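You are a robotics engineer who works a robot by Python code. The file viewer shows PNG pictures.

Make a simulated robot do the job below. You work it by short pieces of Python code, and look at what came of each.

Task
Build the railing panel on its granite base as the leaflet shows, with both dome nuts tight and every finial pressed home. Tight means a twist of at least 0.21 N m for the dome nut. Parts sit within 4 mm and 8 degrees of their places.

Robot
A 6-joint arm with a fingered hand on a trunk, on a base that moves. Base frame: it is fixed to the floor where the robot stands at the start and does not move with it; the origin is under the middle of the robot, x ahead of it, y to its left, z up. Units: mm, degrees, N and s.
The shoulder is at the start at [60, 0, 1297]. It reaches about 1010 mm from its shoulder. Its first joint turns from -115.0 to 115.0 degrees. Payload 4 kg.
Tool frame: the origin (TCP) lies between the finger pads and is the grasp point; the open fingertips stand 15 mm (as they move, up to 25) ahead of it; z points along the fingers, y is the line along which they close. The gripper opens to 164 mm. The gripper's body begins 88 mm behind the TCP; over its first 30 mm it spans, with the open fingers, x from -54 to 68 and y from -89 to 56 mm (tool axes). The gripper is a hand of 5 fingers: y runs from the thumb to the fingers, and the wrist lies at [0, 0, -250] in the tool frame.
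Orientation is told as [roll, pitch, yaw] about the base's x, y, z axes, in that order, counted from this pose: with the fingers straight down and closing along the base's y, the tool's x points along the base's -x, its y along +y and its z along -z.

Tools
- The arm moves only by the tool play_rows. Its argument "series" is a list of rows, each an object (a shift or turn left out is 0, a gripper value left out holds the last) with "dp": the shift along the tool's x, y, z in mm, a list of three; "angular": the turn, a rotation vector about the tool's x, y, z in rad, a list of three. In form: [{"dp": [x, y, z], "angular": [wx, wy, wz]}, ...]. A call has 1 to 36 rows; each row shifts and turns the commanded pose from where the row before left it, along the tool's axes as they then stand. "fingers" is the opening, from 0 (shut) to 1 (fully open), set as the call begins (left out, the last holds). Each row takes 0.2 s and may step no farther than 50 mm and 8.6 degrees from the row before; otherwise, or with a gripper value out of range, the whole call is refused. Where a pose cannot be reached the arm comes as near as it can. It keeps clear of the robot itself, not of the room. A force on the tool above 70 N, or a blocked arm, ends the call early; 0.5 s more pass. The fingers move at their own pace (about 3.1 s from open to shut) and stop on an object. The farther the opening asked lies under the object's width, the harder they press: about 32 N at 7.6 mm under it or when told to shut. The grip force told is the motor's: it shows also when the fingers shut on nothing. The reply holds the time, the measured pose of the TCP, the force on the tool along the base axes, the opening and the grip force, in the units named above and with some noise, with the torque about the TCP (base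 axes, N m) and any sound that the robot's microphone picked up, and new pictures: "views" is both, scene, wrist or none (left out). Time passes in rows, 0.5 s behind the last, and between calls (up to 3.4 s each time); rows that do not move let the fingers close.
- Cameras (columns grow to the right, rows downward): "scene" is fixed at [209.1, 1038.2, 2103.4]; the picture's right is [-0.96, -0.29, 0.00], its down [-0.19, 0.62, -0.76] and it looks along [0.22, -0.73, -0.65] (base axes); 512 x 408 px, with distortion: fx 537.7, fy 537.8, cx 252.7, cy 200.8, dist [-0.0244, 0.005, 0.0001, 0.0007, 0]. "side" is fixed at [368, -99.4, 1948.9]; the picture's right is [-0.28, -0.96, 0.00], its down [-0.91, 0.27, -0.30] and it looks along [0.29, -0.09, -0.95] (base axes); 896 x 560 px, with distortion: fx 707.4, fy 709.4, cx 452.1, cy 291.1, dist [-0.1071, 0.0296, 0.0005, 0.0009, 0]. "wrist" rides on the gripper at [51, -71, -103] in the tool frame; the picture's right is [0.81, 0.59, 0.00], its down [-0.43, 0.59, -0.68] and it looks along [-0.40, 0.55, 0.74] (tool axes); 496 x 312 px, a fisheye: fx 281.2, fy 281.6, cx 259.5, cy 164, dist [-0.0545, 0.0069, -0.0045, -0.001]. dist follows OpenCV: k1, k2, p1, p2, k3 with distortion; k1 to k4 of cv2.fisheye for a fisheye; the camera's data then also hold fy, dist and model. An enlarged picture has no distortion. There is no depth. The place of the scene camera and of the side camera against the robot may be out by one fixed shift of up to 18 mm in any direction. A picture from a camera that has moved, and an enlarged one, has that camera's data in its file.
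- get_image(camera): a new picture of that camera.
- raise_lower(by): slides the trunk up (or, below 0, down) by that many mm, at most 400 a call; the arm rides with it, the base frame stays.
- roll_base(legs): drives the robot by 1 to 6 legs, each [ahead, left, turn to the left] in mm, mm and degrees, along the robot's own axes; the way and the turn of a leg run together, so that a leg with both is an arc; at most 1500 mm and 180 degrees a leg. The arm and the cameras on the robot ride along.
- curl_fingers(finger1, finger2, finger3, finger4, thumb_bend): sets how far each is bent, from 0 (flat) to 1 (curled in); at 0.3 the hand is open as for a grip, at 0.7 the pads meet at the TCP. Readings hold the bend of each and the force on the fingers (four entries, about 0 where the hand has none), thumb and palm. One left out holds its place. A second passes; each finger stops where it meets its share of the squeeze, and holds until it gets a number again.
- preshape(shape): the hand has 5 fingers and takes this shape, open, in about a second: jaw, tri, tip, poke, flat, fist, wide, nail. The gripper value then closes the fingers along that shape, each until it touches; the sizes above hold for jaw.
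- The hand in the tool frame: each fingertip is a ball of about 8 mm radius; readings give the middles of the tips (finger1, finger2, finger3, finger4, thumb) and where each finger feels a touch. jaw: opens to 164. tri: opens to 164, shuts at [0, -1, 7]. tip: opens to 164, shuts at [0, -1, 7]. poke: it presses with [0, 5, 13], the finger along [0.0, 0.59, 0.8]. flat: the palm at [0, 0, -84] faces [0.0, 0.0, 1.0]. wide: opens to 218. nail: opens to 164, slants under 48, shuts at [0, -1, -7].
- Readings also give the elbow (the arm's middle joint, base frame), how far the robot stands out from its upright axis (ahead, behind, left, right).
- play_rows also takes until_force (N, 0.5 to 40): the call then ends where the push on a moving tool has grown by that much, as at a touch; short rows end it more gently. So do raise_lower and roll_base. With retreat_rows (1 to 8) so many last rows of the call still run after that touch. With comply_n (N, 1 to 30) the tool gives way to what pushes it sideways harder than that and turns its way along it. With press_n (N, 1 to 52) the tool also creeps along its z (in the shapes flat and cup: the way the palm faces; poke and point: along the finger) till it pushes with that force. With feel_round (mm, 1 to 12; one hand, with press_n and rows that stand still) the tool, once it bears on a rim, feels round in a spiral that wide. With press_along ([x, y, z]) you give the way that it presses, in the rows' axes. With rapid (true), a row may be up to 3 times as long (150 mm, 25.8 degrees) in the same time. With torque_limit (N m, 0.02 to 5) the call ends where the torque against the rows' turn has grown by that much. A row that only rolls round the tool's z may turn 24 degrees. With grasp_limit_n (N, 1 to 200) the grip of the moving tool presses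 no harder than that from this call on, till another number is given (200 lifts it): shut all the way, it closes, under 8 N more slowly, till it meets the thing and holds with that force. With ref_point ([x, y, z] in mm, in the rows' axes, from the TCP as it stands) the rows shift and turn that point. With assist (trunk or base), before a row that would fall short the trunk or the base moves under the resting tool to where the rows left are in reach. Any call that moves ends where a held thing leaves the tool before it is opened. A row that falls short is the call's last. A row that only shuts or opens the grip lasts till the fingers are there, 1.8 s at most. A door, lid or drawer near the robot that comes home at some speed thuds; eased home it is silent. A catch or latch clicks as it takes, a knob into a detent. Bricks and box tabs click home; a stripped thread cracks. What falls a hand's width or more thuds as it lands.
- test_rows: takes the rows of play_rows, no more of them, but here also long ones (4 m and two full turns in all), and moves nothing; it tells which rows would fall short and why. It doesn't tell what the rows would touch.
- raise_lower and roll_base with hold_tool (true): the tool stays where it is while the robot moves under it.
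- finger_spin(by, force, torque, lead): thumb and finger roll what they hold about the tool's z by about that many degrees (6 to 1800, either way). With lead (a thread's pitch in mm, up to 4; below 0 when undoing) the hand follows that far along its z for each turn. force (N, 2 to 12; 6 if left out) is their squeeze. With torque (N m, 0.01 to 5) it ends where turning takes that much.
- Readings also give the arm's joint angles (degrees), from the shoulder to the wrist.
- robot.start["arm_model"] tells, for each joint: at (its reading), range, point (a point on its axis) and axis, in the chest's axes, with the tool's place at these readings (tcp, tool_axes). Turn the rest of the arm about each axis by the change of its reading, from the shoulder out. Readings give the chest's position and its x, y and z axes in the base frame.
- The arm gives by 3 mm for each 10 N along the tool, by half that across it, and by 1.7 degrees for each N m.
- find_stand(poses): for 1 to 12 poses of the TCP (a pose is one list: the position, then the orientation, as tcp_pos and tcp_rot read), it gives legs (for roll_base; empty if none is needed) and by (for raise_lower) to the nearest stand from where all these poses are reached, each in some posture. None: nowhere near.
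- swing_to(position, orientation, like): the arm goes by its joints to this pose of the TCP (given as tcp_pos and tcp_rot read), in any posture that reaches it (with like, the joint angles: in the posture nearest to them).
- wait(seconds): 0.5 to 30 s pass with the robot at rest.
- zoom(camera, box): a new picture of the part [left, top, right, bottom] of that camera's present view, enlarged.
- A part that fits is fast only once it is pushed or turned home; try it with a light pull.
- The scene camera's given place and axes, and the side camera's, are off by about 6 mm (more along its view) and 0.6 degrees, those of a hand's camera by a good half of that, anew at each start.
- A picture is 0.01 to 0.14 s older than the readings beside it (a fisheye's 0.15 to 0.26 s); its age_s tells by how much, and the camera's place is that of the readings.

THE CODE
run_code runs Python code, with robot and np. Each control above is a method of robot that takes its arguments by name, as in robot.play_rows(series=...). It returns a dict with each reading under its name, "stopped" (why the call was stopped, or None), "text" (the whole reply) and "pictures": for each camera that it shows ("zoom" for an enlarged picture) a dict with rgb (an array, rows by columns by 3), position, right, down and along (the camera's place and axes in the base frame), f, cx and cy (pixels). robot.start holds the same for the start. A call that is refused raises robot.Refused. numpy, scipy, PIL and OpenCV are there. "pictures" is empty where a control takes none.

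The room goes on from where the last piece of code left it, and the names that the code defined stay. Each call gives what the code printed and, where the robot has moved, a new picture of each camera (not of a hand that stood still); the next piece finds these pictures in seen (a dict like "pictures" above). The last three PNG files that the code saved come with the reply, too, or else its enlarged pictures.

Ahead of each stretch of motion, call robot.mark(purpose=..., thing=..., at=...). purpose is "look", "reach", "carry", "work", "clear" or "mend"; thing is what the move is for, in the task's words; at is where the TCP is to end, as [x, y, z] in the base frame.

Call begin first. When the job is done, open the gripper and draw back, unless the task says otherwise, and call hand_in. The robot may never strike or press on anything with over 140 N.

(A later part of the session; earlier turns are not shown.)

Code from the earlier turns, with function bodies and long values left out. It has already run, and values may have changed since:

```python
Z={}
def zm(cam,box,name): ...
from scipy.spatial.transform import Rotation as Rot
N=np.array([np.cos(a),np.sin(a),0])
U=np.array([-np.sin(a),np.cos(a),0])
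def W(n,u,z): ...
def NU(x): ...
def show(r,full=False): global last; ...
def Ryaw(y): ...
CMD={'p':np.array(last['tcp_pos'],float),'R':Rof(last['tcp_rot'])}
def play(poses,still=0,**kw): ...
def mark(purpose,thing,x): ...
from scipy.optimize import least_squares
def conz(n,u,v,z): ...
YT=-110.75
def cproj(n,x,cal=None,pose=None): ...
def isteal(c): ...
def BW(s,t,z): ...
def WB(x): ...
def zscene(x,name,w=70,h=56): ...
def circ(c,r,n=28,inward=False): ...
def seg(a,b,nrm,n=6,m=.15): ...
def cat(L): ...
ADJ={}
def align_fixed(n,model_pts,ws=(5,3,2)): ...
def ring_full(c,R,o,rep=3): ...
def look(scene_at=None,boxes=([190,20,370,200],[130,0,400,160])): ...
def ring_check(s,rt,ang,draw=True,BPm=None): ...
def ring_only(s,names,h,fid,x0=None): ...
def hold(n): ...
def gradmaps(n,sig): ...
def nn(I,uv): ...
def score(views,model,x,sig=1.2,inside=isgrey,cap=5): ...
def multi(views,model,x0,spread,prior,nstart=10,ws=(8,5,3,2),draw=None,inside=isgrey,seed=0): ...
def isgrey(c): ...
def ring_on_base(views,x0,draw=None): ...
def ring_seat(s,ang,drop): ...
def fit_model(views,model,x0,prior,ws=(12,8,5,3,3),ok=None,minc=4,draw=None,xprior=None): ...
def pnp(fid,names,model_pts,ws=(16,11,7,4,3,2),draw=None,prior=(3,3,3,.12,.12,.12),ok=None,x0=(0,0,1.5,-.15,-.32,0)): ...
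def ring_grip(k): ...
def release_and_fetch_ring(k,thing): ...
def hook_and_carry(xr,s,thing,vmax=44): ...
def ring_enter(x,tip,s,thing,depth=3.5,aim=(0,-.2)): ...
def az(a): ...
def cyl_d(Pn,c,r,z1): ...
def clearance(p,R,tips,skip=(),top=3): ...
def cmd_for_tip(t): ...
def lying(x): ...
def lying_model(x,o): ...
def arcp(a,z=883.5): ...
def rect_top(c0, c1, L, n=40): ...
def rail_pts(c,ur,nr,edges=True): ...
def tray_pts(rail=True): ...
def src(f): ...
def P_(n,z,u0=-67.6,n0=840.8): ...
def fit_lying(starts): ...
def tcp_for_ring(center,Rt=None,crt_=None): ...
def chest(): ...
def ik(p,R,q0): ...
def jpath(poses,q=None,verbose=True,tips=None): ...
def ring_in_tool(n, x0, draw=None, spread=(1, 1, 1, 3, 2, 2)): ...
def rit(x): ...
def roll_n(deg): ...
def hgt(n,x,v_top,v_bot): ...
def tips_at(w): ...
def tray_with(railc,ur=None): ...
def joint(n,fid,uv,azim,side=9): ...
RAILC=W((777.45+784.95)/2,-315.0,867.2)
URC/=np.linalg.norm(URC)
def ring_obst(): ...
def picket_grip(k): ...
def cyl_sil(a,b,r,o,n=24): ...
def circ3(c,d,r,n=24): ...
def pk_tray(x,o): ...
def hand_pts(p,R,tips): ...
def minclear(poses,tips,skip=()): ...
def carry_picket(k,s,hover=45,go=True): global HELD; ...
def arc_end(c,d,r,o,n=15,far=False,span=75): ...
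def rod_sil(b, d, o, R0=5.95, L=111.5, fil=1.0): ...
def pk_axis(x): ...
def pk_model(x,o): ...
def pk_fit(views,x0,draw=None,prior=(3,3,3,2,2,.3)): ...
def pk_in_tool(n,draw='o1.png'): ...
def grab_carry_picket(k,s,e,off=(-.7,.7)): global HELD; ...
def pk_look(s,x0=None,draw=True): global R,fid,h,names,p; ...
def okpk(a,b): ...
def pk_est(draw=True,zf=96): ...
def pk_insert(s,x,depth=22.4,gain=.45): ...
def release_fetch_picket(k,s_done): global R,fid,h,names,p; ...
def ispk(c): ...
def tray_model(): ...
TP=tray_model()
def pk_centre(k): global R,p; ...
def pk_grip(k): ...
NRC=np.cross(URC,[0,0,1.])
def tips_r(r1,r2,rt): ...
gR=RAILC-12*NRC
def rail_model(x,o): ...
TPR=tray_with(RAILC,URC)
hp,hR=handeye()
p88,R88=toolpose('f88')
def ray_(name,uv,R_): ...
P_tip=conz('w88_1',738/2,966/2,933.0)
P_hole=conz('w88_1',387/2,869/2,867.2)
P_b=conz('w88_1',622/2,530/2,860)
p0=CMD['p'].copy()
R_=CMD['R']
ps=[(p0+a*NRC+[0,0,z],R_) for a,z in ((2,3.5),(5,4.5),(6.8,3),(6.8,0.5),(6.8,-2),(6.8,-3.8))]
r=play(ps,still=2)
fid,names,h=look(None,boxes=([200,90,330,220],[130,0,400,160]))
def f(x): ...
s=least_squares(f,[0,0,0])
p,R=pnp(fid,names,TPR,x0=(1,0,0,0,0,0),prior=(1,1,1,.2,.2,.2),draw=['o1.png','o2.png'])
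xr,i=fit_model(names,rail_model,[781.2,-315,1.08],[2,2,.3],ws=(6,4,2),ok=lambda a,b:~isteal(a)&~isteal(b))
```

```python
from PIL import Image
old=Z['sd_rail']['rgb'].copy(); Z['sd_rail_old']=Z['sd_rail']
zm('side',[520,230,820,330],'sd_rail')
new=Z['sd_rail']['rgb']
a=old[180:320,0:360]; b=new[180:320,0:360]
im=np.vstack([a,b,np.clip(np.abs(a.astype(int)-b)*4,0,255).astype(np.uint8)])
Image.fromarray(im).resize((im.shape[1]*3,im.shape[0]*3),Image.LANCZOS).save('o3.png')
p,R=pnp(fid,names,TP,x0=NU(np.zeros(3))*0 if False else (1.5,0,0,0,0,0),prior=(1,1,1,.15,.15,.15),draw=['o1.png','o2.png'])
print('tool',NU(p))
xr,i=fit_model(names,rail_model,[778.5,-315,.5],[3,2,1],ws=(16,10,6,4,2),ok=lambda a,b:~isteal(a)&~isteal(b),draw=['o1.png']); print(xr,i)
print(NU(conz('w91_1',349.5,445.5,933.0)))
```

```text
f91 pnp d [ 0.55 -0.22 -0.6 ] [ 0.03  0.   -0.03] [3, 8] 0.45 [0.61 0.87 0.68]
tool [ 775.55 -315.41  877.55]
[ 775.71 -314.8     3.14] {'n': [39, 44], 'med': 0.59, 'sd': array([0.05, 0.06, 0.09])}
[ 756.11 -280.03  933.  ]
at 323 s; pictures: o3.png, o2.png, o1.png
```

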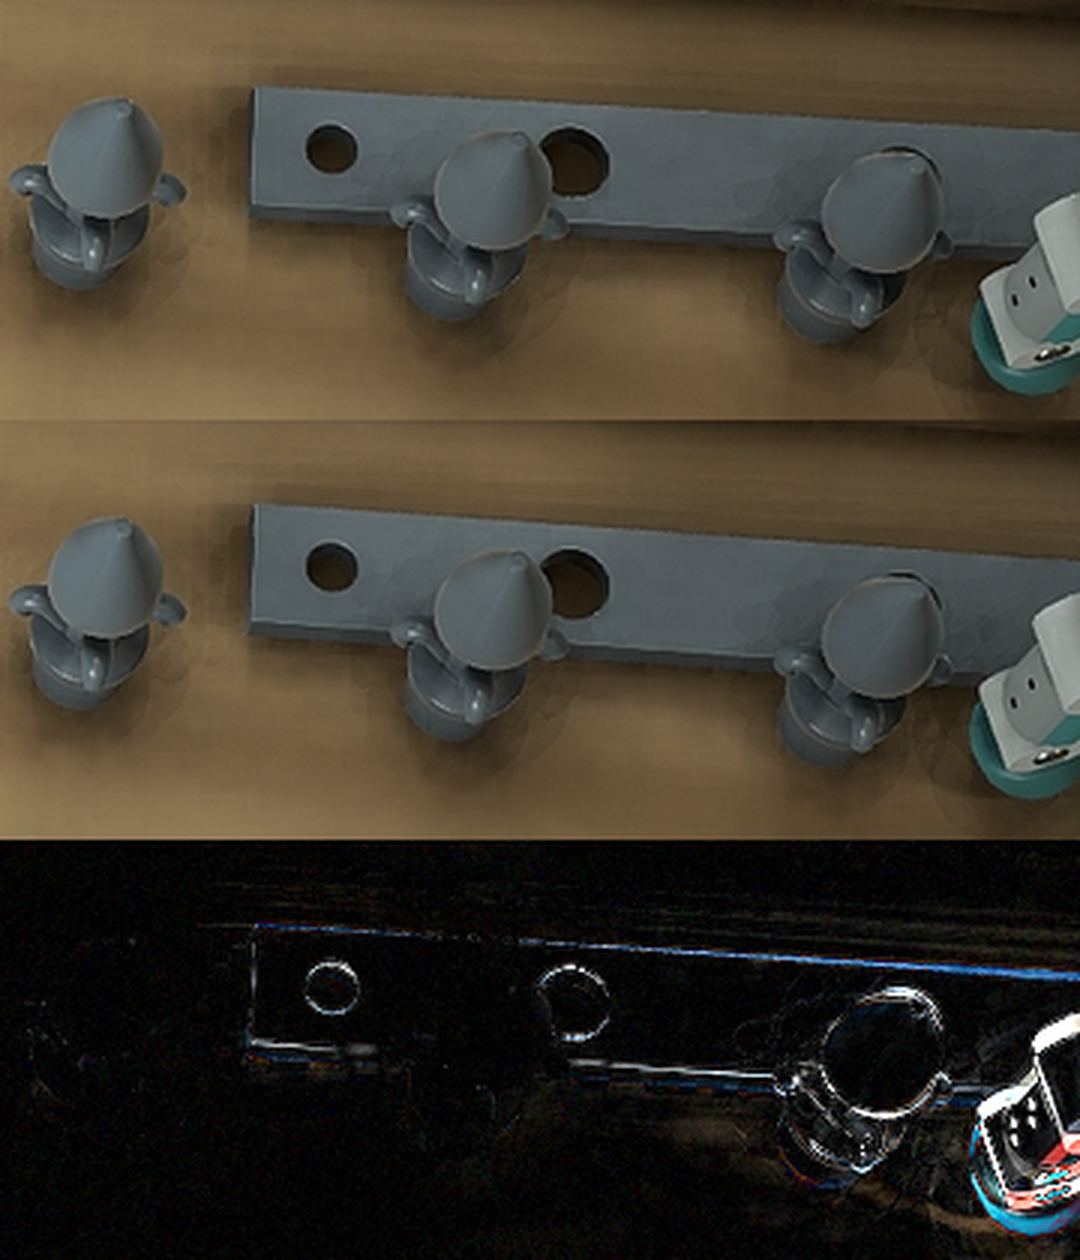

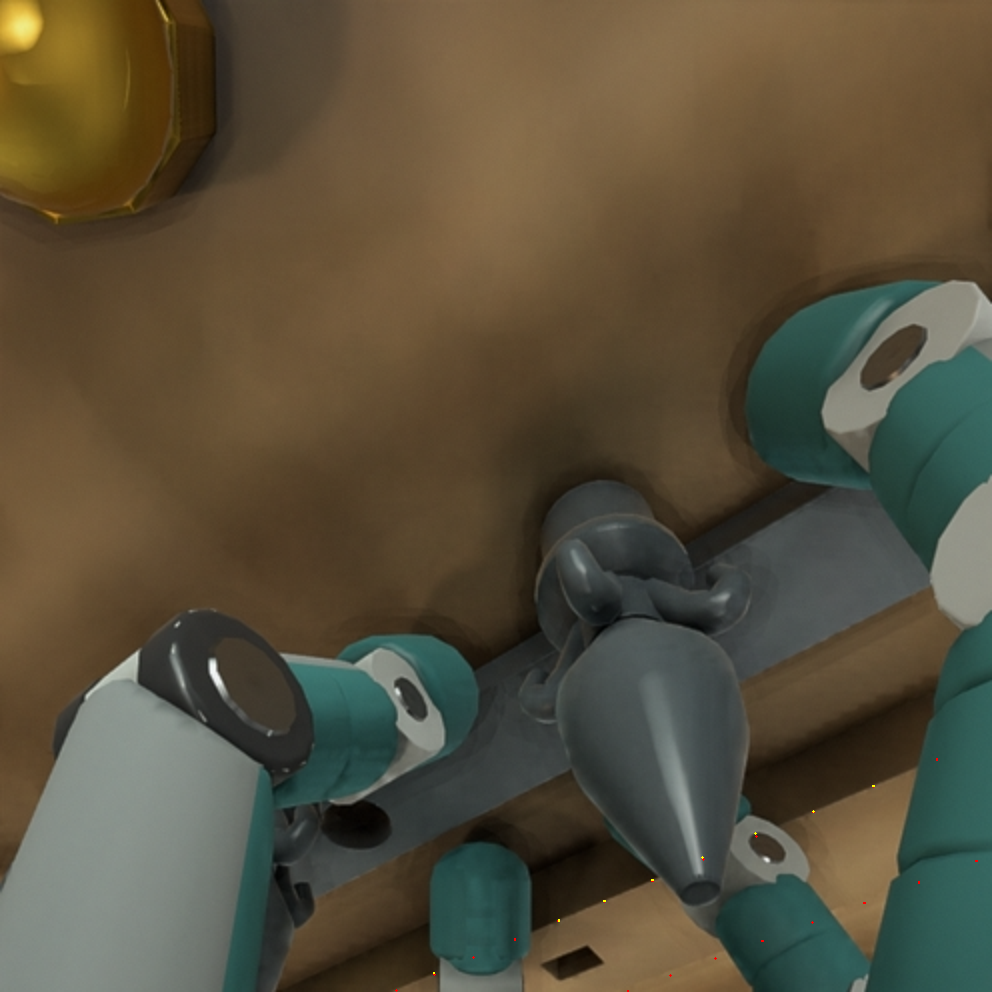

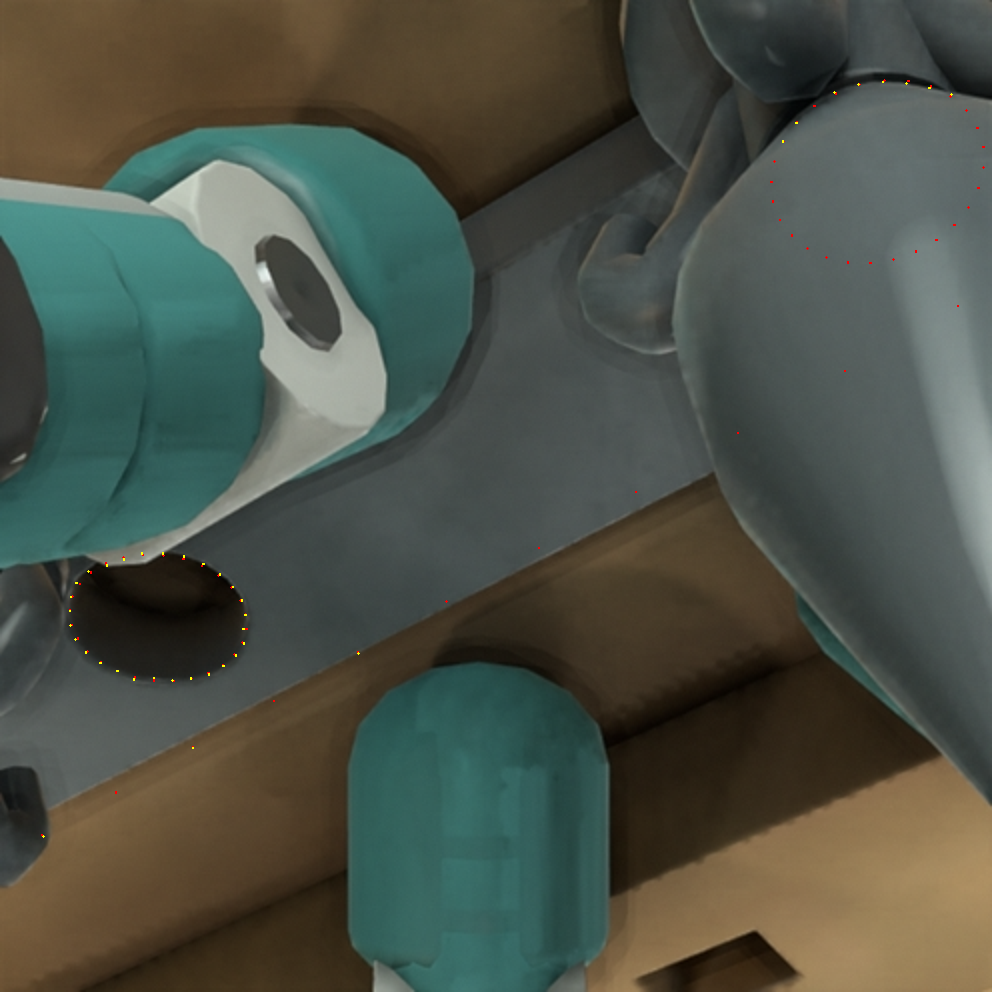

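```python
zscene(W(770,-440,880),'hz3',w=56,h=44)
print([k for k in ADJ][-12:]); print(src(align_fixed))
import copy
def okr(a,b): return ~isteal(a)&~isteal(b)
for nm_ in ('sd_rail_old','sd_rail'):
    align_fixed(nm_,TP)
    def mleft(x,o):
        c=W(x[0],x[1],867.2); a=np.radians(x[2]); ur=np.cos(a)*U-np.sin(a)*N; nr=np.cross(ur,[0,0,1.])
        return cat([circ(c+200*ur,4.6),seg(c+215*ur+12*nr,c+60*ur+12*nr,nr,40,.01)])
    x,i=fit_model([nm_],mleft,[779,-315,.3],[4,2,1.5],ws=(8,5,3,2),ok=okr,draw=['o1.png']); print(nm_,x,i)
align_fixed('hz3',TP)
def mright(x,o):
    c=W(x[0],x[1],867.2); a=np.radians(x[2]); ur=np.cos(a)*U-np.sin(a)*N; nr=np.cross(ur,[0,0,1.])
    return cat([circ(c-200*ur,4.6),circ(c-155*ur,6.6),seg(c-215*ur+12*nr,c-140*ur+12*nr,nr,20,.01)])
x2,i=fit_model(['hz3'],mright,[777,-315,-.3],[4,2,.05],ws=(14,8,5,3,2),ok=okr,draw=['o2.png']); print(x2,i)
```

```text
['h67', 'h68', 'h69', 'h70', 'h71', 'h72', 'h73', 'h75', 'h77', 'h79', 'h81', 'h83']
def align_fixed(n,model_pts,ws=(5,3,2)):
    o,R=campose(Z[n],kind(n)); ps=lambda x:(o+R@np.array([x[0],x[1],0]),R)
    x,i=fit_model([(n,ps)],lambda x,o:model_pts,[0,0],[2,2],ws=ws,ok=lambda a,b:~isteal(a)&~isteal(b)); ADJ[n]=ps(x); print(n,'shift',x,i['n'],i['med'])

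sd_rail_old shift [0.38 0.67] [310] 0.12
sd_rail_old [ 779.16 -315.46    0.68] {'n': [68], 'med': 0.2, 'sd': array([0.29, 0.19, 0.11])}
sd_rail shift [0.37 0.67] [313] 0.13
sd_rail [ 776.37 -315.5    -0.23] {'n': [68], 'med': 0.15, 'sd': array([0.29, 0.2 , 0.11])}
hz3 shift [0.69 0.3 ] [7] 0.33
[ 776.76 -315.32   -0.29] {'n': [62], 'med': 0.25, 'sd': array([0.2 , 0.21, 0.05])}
at 323 s; pictures: hz3.png, o1.png, o2.png
```

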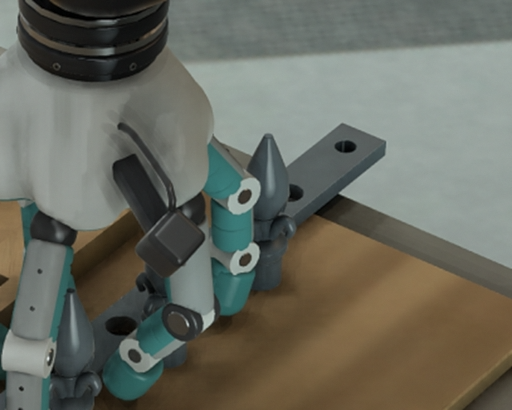

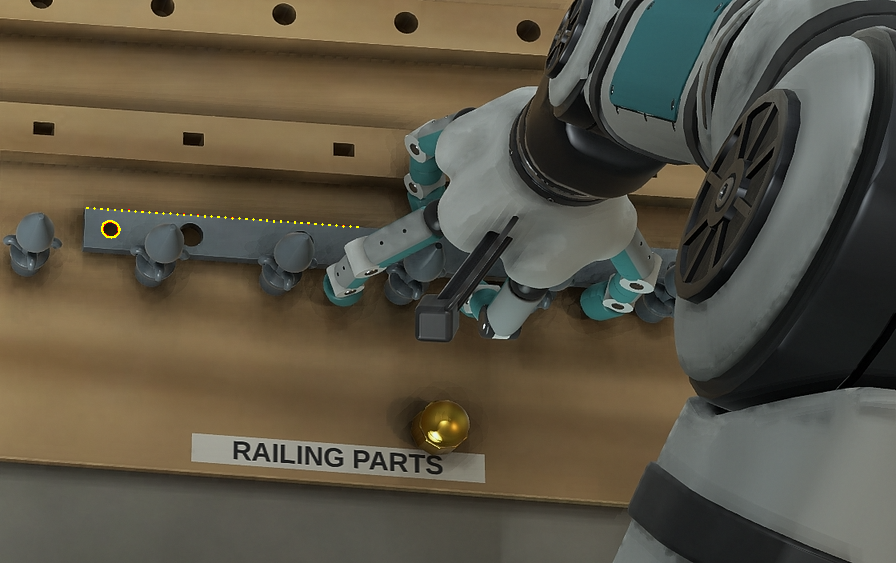

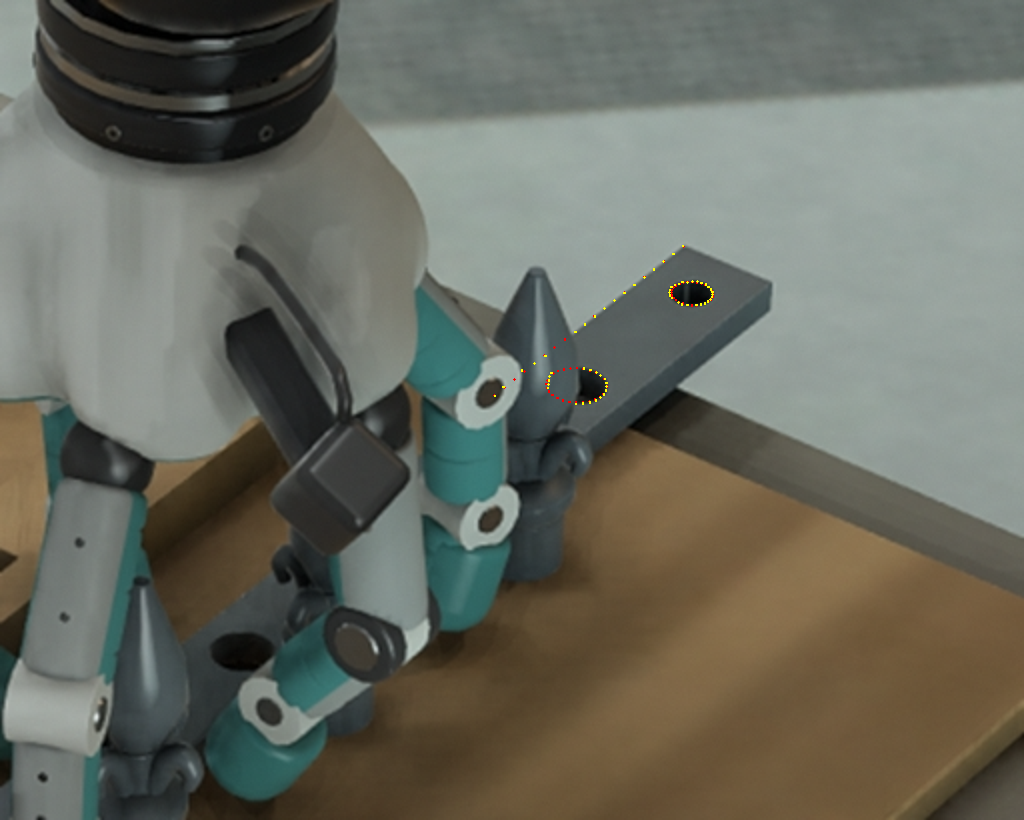

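```python
RAILC=W(776.6,-315.4,867.2); a=np.radians(-.27); URC=np.cos(a)*U-np.sin(a)*N; NRC=np.cross(URC,[0,0,1.]); YR=YT-.2
p0=CMD['p'].copy(); R0_=CMD['R'].copy(); R_=Ryaw(YR)
ps=[(p0+[0,0,-1],Ryaw((YR-109.67)/2))]+[(p0+[0,0,z],R_) for z in (-2.5,-4.5,-6.2,-7.5)]
r=play(ps,still=2); print(r['fingertips'],r['bend'])
fid,names,h=look(None,boxes=([200,90,330,220],[130,0,400,160]))
zscene(RAILC,'hz',w=44,h=36)
```

```text
t 324.5 stop None | nuz [ 773.95 -315.67  874.5 ] rot [0.1, 0.0, -111.1] F [ 0.02  0.22 10.2 ] M [0.03, 0.07, -0.07] w 52.8 grip 5.6 [0.0, 2.3, 1.8, 0.0, 6.9, 0.0]
    ['mean force: [-2.07, 0.87, 12.01]', 'touch: [-, [17.3, 22.9, 14.7], [-17.4, 24.2, 16.3], -, [0.2, -21.2, 15.1]]', "joints allow a turn about the tool's z of: [190.0, -150.0]"]
    cmd [ 775.87 -316.24  869.5 ] meas-cmd [-1.92  0.56  5.  ]
[[68.3, -22.4, 5.8], [18.0, 25.4, 6.3], [-18.3, 25.1, 6.7], [-69.4, -22.2, 7.2], [0.4, -20.0, 7.0]] [0.39, 0.59, 0.59, 0.39, 0.64]
at 325 s; pictures: scene, wrist, side, w92_0.png, w92_1.png, hz.png
```

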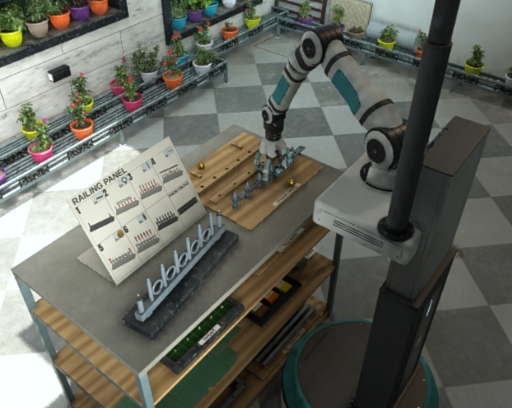

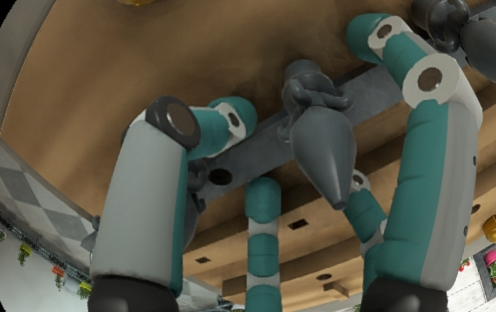

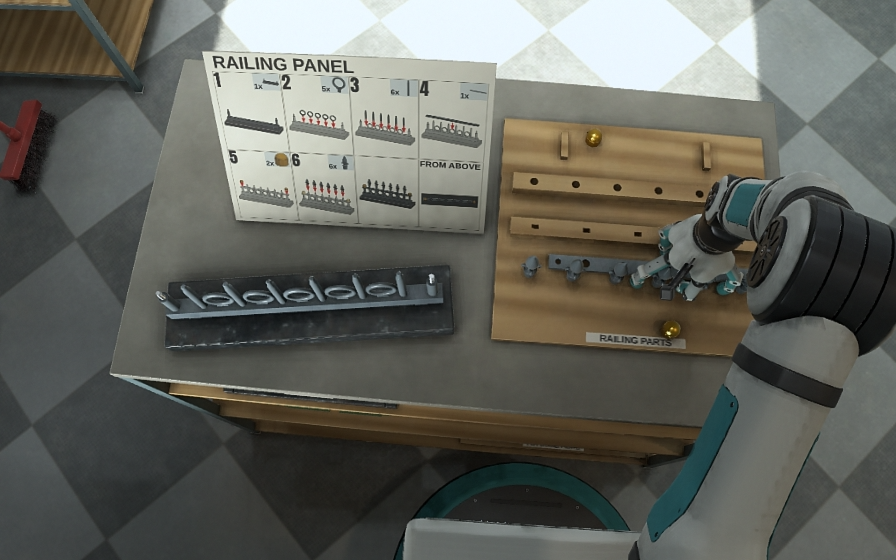

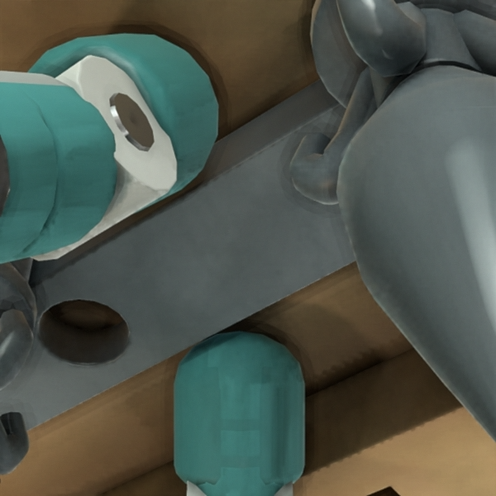

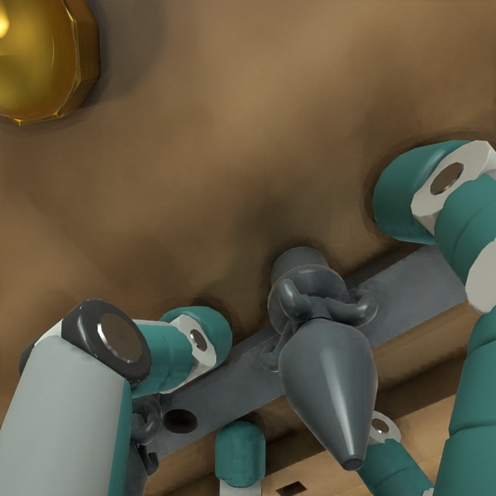

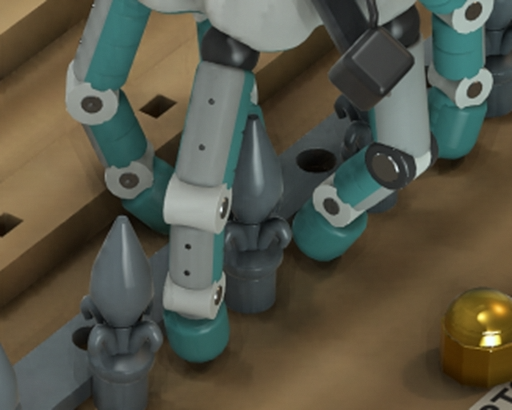

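```python
r=show(robot.curl_fingers(thumb_bend=0.698)); print(r['fingertips'],r['bend'])
r=show(robot.wait(seconds=0.5)); print(r['fingertips'],r['bend'])
fid,names,h=look(None,boxes=([200,90,330,220],[130,0,400,160]))
zscene(RAILC,'hz',w=44,h=36)
```

```text
t 325.8 stop None | nuz [ 771.91 -315.06  874.1 ] rot [-0.2, -0.1, -111.1] F [-6.48 -0.09 14.2 ] M [0.07, 0.25, 0.01] w 54.1 grip 9.6 [0.0, 1.3, 1.2, 0.0, 16.7, 0.0]
    ['mean force: [-4.24, 1.4, 13.89]', 'touch: [-, [17.7, 19.5, 8.8], [-18.0, 18.6, 9.1], -, [0.2, -11.5, 14.9]]']
[[68.3, -22.4, 5.8], [18.0, 25.4, 6.3], [-17.8, 26.1, 6.8], [-67.1, -22.2, 7.3], [-0.7, -12.0, 6.9]] [0.39, 0.59, 0.58, 0.39, 0.69]
t 326.4 stop None | nuz [ 772.09 -314.99  874.2 ] rot [-0.2, -0.1, -111.1] F [-7.17 -0.24 13.5 ] M [0.07, 0.2, 0.0] w 54.1 grip 8.7 [0.1, 0.6, 0.6, 0.0, 16.6, 0.0]
    ['mean force: [-5.17, 1.14, 14.76]', 'touch: [-, [18.9, 17.6, 8.2], [-17.7, 19.5, 7.3], -, [0.1, -11.4, 15.2]]']
[[68.3, -22.4, 5.8], [18.3, 25.2, 7.1], [-18.2, 25.2, 7.0], [-67.1, -22.2, 7.3], [1.3, -11.7, 8.0]] [0.39, 0.59, 0.59, 0.39, 0.69]
at 326 s; pictures: scene, wrist, side, w93_0.png, w93_1.png, hz.png
```

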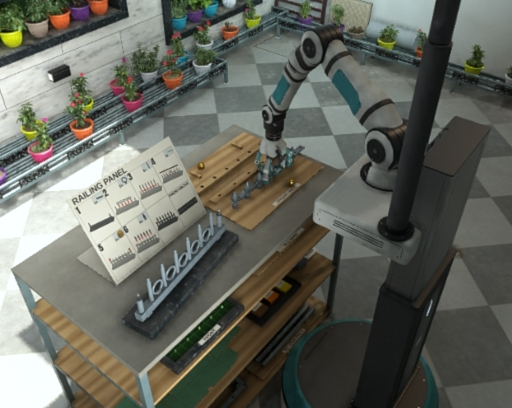

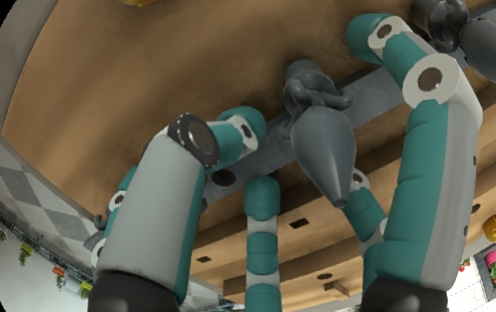

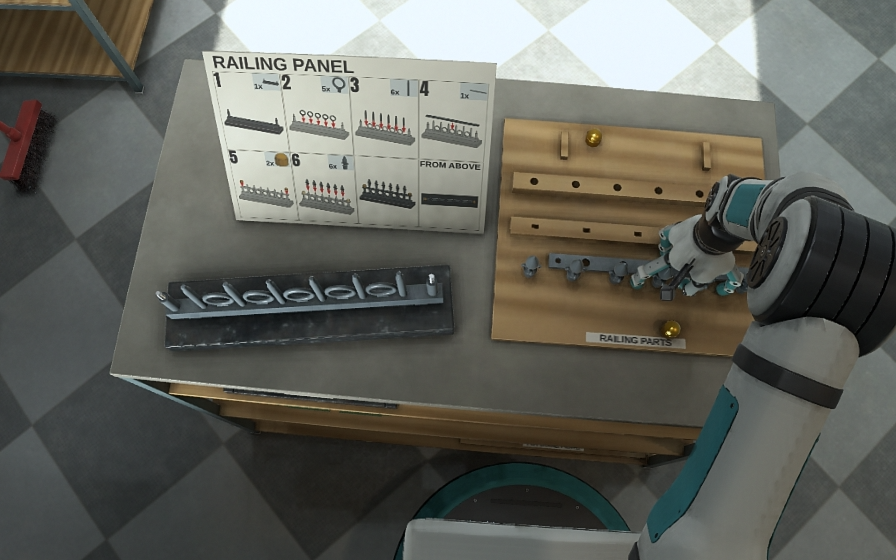

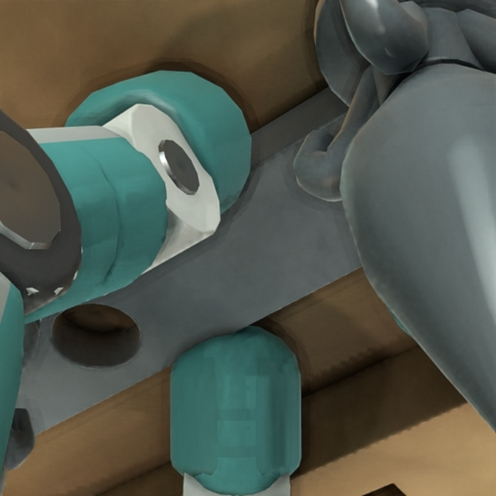

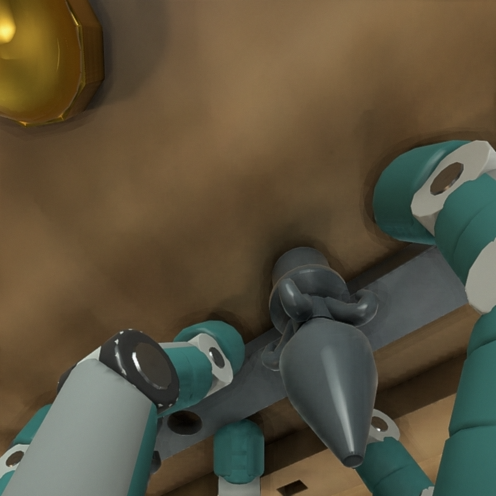

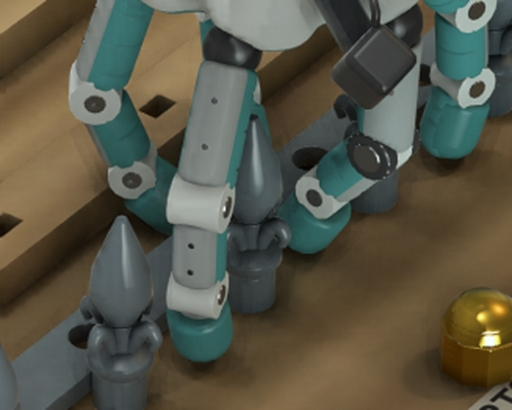

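```python
p0=CMD['p'].copy(); R0_=CMD['R'].copy(); c_=np.array([0,-12,15.])
def lean(a,dz):
    R_=R0_@Rot.from_euler('x',a,degrees=True).as_matrix(); return (p0+R0_@c_-R_@c_+[0,0,dz],R_)
r=play([lean(.8,.5),lean(1.7,1.3),lean(2.5,2.2)],still=2); print(r['fingertips'],r['bend'])
fid,names,h=look(None,boxes=([200,90,330,220],[130,0,400,160]))
zscene(RAILC,'hz',w=44,h=36)
```

```text
t 327.9 stop None | nuz [ 774.94 -314.88  875.6 ] rot [-2.0, 0.1, -111.2] F [-4.6  -0.55  8.9 ] M [-0.01, -0.22, 0.01] w 53.8 grip 6.6 [0.0, 5.1, 2.1, 0.1, 5.6, 0.0]
    ['mean force: [-4.21, 0.77, 10.15]', 'touch: [-, [26.8, 42.2, -1.2], [-28.1, 43.4, -1.5], -, [-0.6, -9.0, 12.2]]', "joints allow a turn about the tool's z of: [190.0, -150.0]"]
    cmd [ 776.52 -316.24  871.16] meas-cmd [-1.58  1.36  4.44]
[[68.3, -22.4, 5.8], [16.7, 24.8, 6.3], [-18.2, 25.2, 7.0], [-67.1, -22.2, 7.3], [-0.3, -12.3, 8.3]] [0.39, 0.59, 0.59, 0.39, 0.69]
at 328 s; pictures: scene, wrist, side, w94_0.png, w94_1.png, hz.png
```

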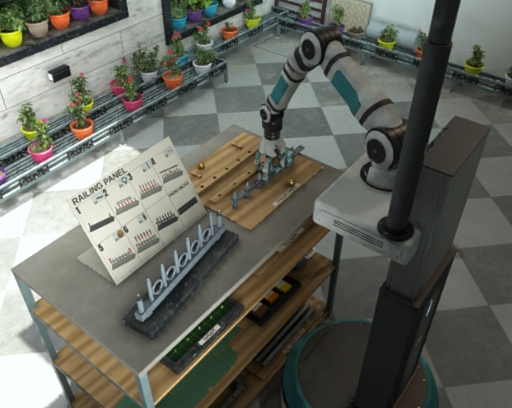

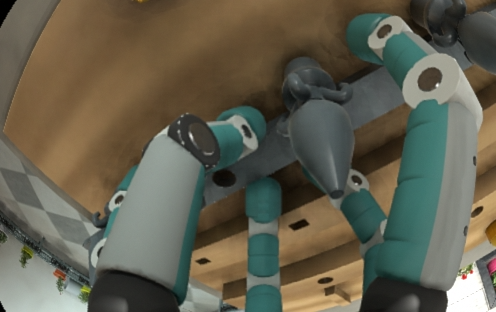

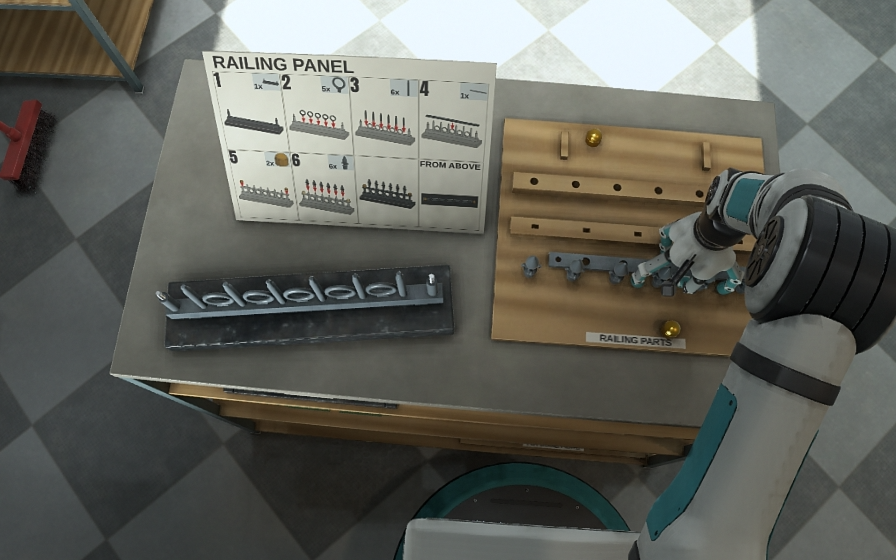

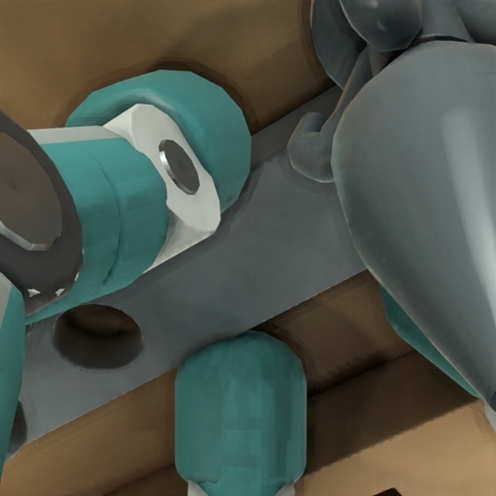

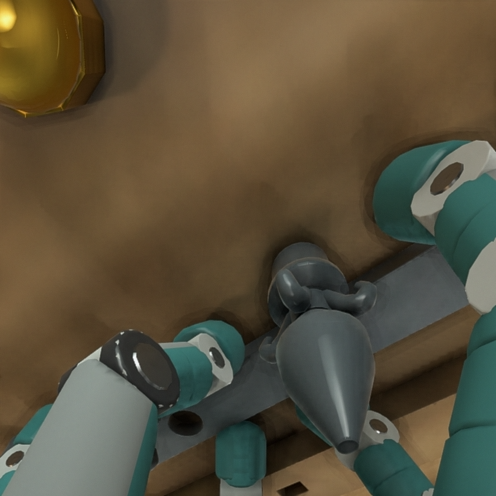

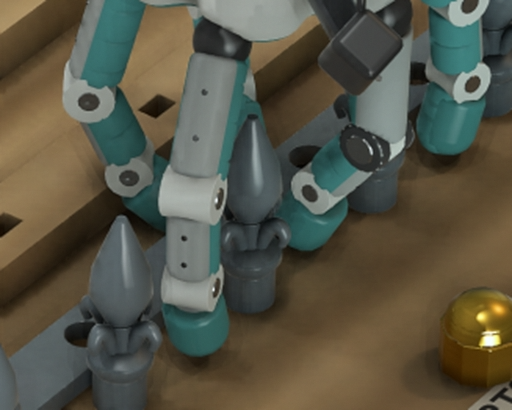

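```python
r=show(robot.curl_fingers(finger2=0.603,finger3=0.603,thumb_bend=0.698)); print(r['fingertips'],r['bend'])
r=show(robot.wait(seconds=0.5)); print(r['fingertips'],r['bend'])
fid,names,h=look(None,boxes=([200,90,330,220],[130,0,400,160]))
zscene(RAILC,'hz',w=44,h=36)
```

```text
t 329.1 stop None | nuz [ 778.54 -317.37  879.4 ] rot [-1.7, 0.0, -111.1] F [ 0.91 -0.72 18.4 ] M [0.0, 0.15, 0.02] w 54.6 grip 9.6 [0.0, 0.0, 0.4, 0.0, 19.6, 0.0]
    ['mean force: [-2.95, -0.54, 12.76]', 'touch: [-, -, [-25.7, 39.1, 3.4], -, [0.4, -8.7, 12.6]]']
[[68.3, -22.4, 5.8], [15.0, 23.2, 3.7], [-21.0, 25.7, 6.4], [-67.1, -22.2, 7.3], [0.1, -7.2, 5.6]] [0.39, 0.61, 0.58, 0.39, 0.7]
t 329.7 stop None | nuz [ 777.44 -315.86  878.1 ] rot [-2.1, 0.0, -111.1] F [4.12 0.69 7.9 ] M [0.07, 0.15, -0.04] w 52.7 grip 4.8 [0.0, 0.0, 0.7, 0.1, 7.8, 0.1]
    ['mean force: [3.18, -2.42, 17.03]', 'touch: [-, -, [-13.7, 15.1, 10.0], -, [0.2, -24.2, 19.0]]']
[[68.3, -22.4, 5.8], [16.8, 22.7, 6.6], [-14.4, 22.2, 6.7], [-67.1, -22.2, 7.3], [0.0, -21.1, 9.9]] [0.39, 0.6, 0.61, 0.39, 0.69]
at 330 s; pictures: scene, wrist, side, w95_0.png, w95_1.png, hz.png
```

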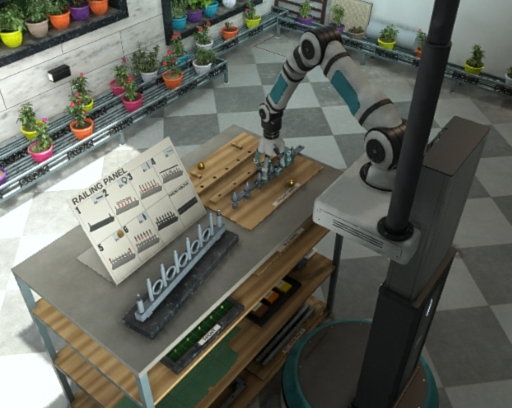

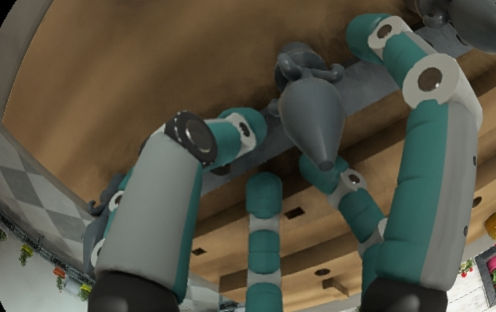

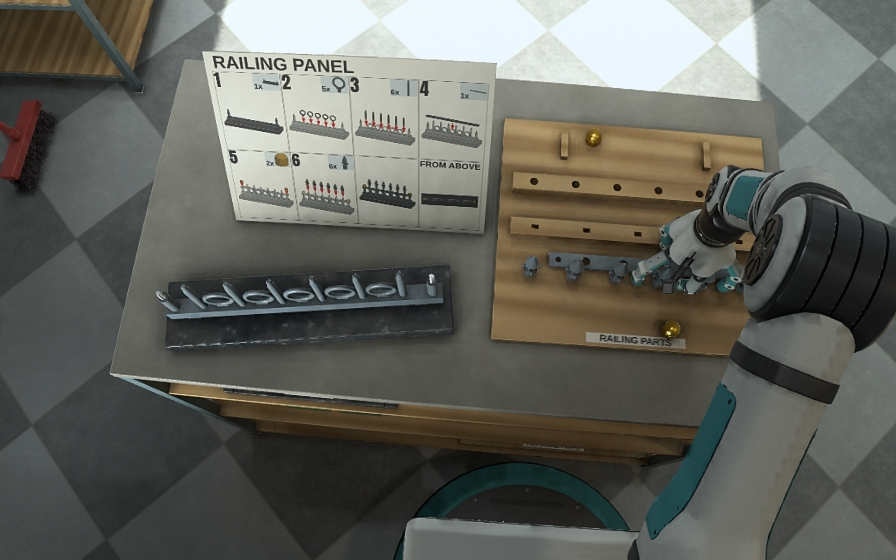

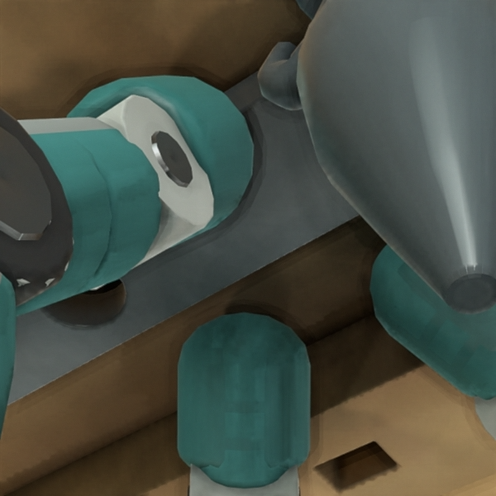

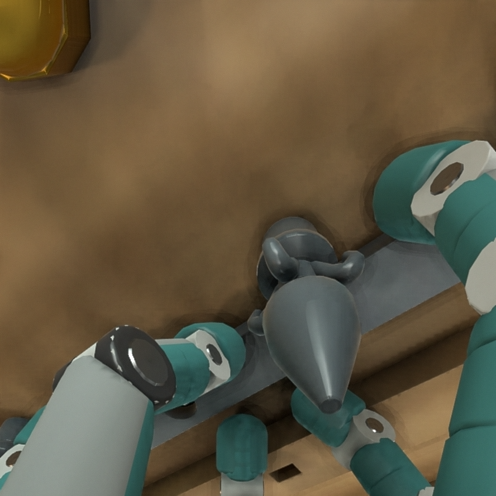

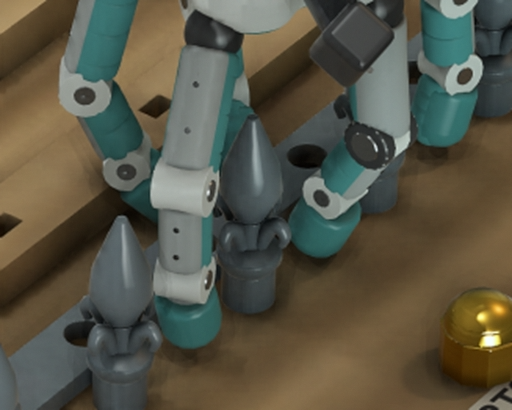

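```python
r=show(robot.wait(seconds=0.5)); print(r['fingertips'],r['bend'])
fid,names,h=look(None,boxes=([200,90,330,220],[130,0,400,160]))
zscene(RAILC,'hz',w=44,h=36)
```

```text
t 330.2 stop None | nuz [ 774.06 -315.1   876.  ] rot [-2.1, 0.1, -111.1] F [-4.79 -0.62  8.9 ] M [0.03, -0.21, 0.01] w 54.0 grip 10.4 [0.0, 8.9, 1.9, 0.0, 9.6, 0.0]
    ['mean force: [-0.75, 0.53, 10.62]', 'touch: [-, [15.5, 20.5, 10.2], [-19.9, 19.2, 7.7], -, [0.0, -5.8, 10.4]]']
[[68.3, -22.4, 5.8], [16.5, 25.6, 6.7], [-19.7, 25.0, 5.1], [-67.1, -22.2, 7.3], [0.4, -9.8, 7.4]] [0.39, 0.59, 0.59, 0.39, 0.7]
at 330 s; pictures: scene, wrist, side, w96_0.png, w96_1.png, hz.png
```

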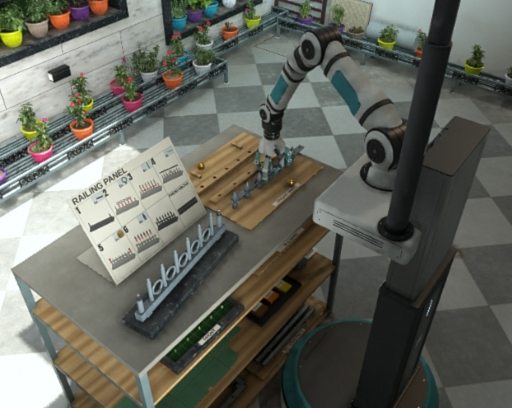

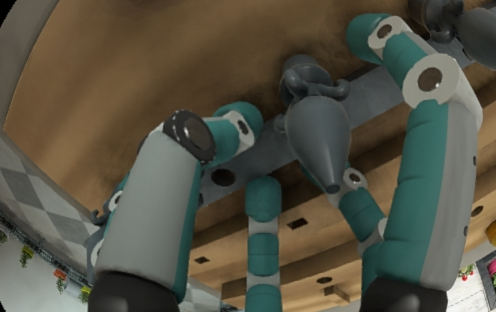

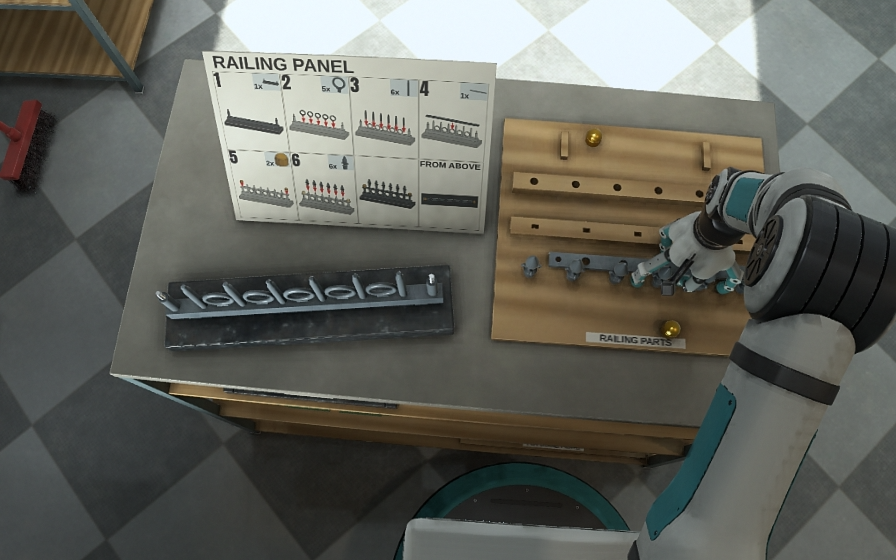

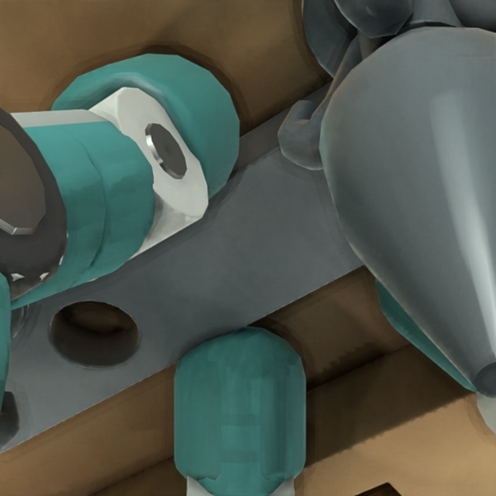

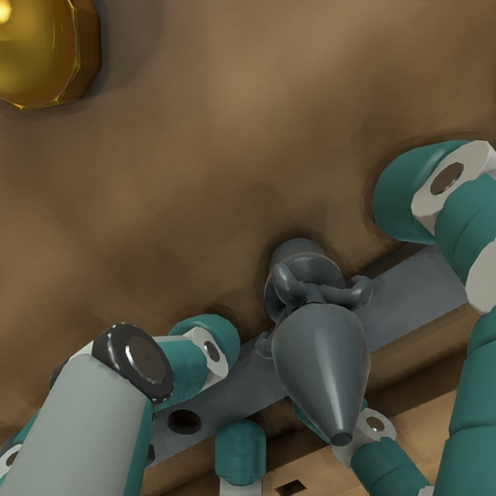

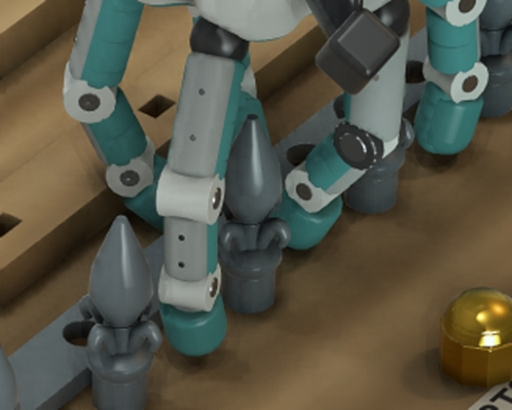

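```python
p0=CMD['p'].copy(); R_=CMD['R']
mark('carry','top rail',BW(0,0,66))
r=play([(p0+[0,0,z],R_) for z in (1.5,3.2,5,6.8,8.5,10)],still=2); print(r['fingertips'],r['bend'])
fid,names,h=look(None,boxes=([200,90,330,220],[130,0,400,160]))
zscene(W(778,-140,880),'hz',w=56,h=44)
```

```text
t 332.1 stop stopped in row 8: the held thing left the tool; the commanded pose is now the measured one | nuz [ 774.31 -315.76  882.  ] rot [-2.1, 0.0, -111.0] F [ 0.41  0.05 -0.6 ] M [0.02, -0.01, 0.02] w 54.0 grip 0.0 [0.1, 0.4, 0.0, 0.0, 0.0, 0.0]
    ['mean force: [-0.84, 0.0, 0.22]', 'touch: [-, [20.5, 20.4, 16.2], -, -, -]', "joints allow a turn about the tool's z of: [190.0, -150.0]", 'stopped in row 8: the held thing left the tool; the commanded pose is now the measured one']
    cmd [ 774.31 -315.76  882.  ] meas-cmd [0. 0. 0.]
[[68.3, -22.4, 5.8], [16.7, 23.2, 7.1], [-13.6, 24.0, 4.9], [-67.1, -22.2, 7.3], [0.3, -9.6, 6.9]] [0.39, 0.6, 0.61, 0.39, 0.69]
at 332 s; pictures: scene, wrist, side, w97_0.png, w97_1.png, hz.png
```

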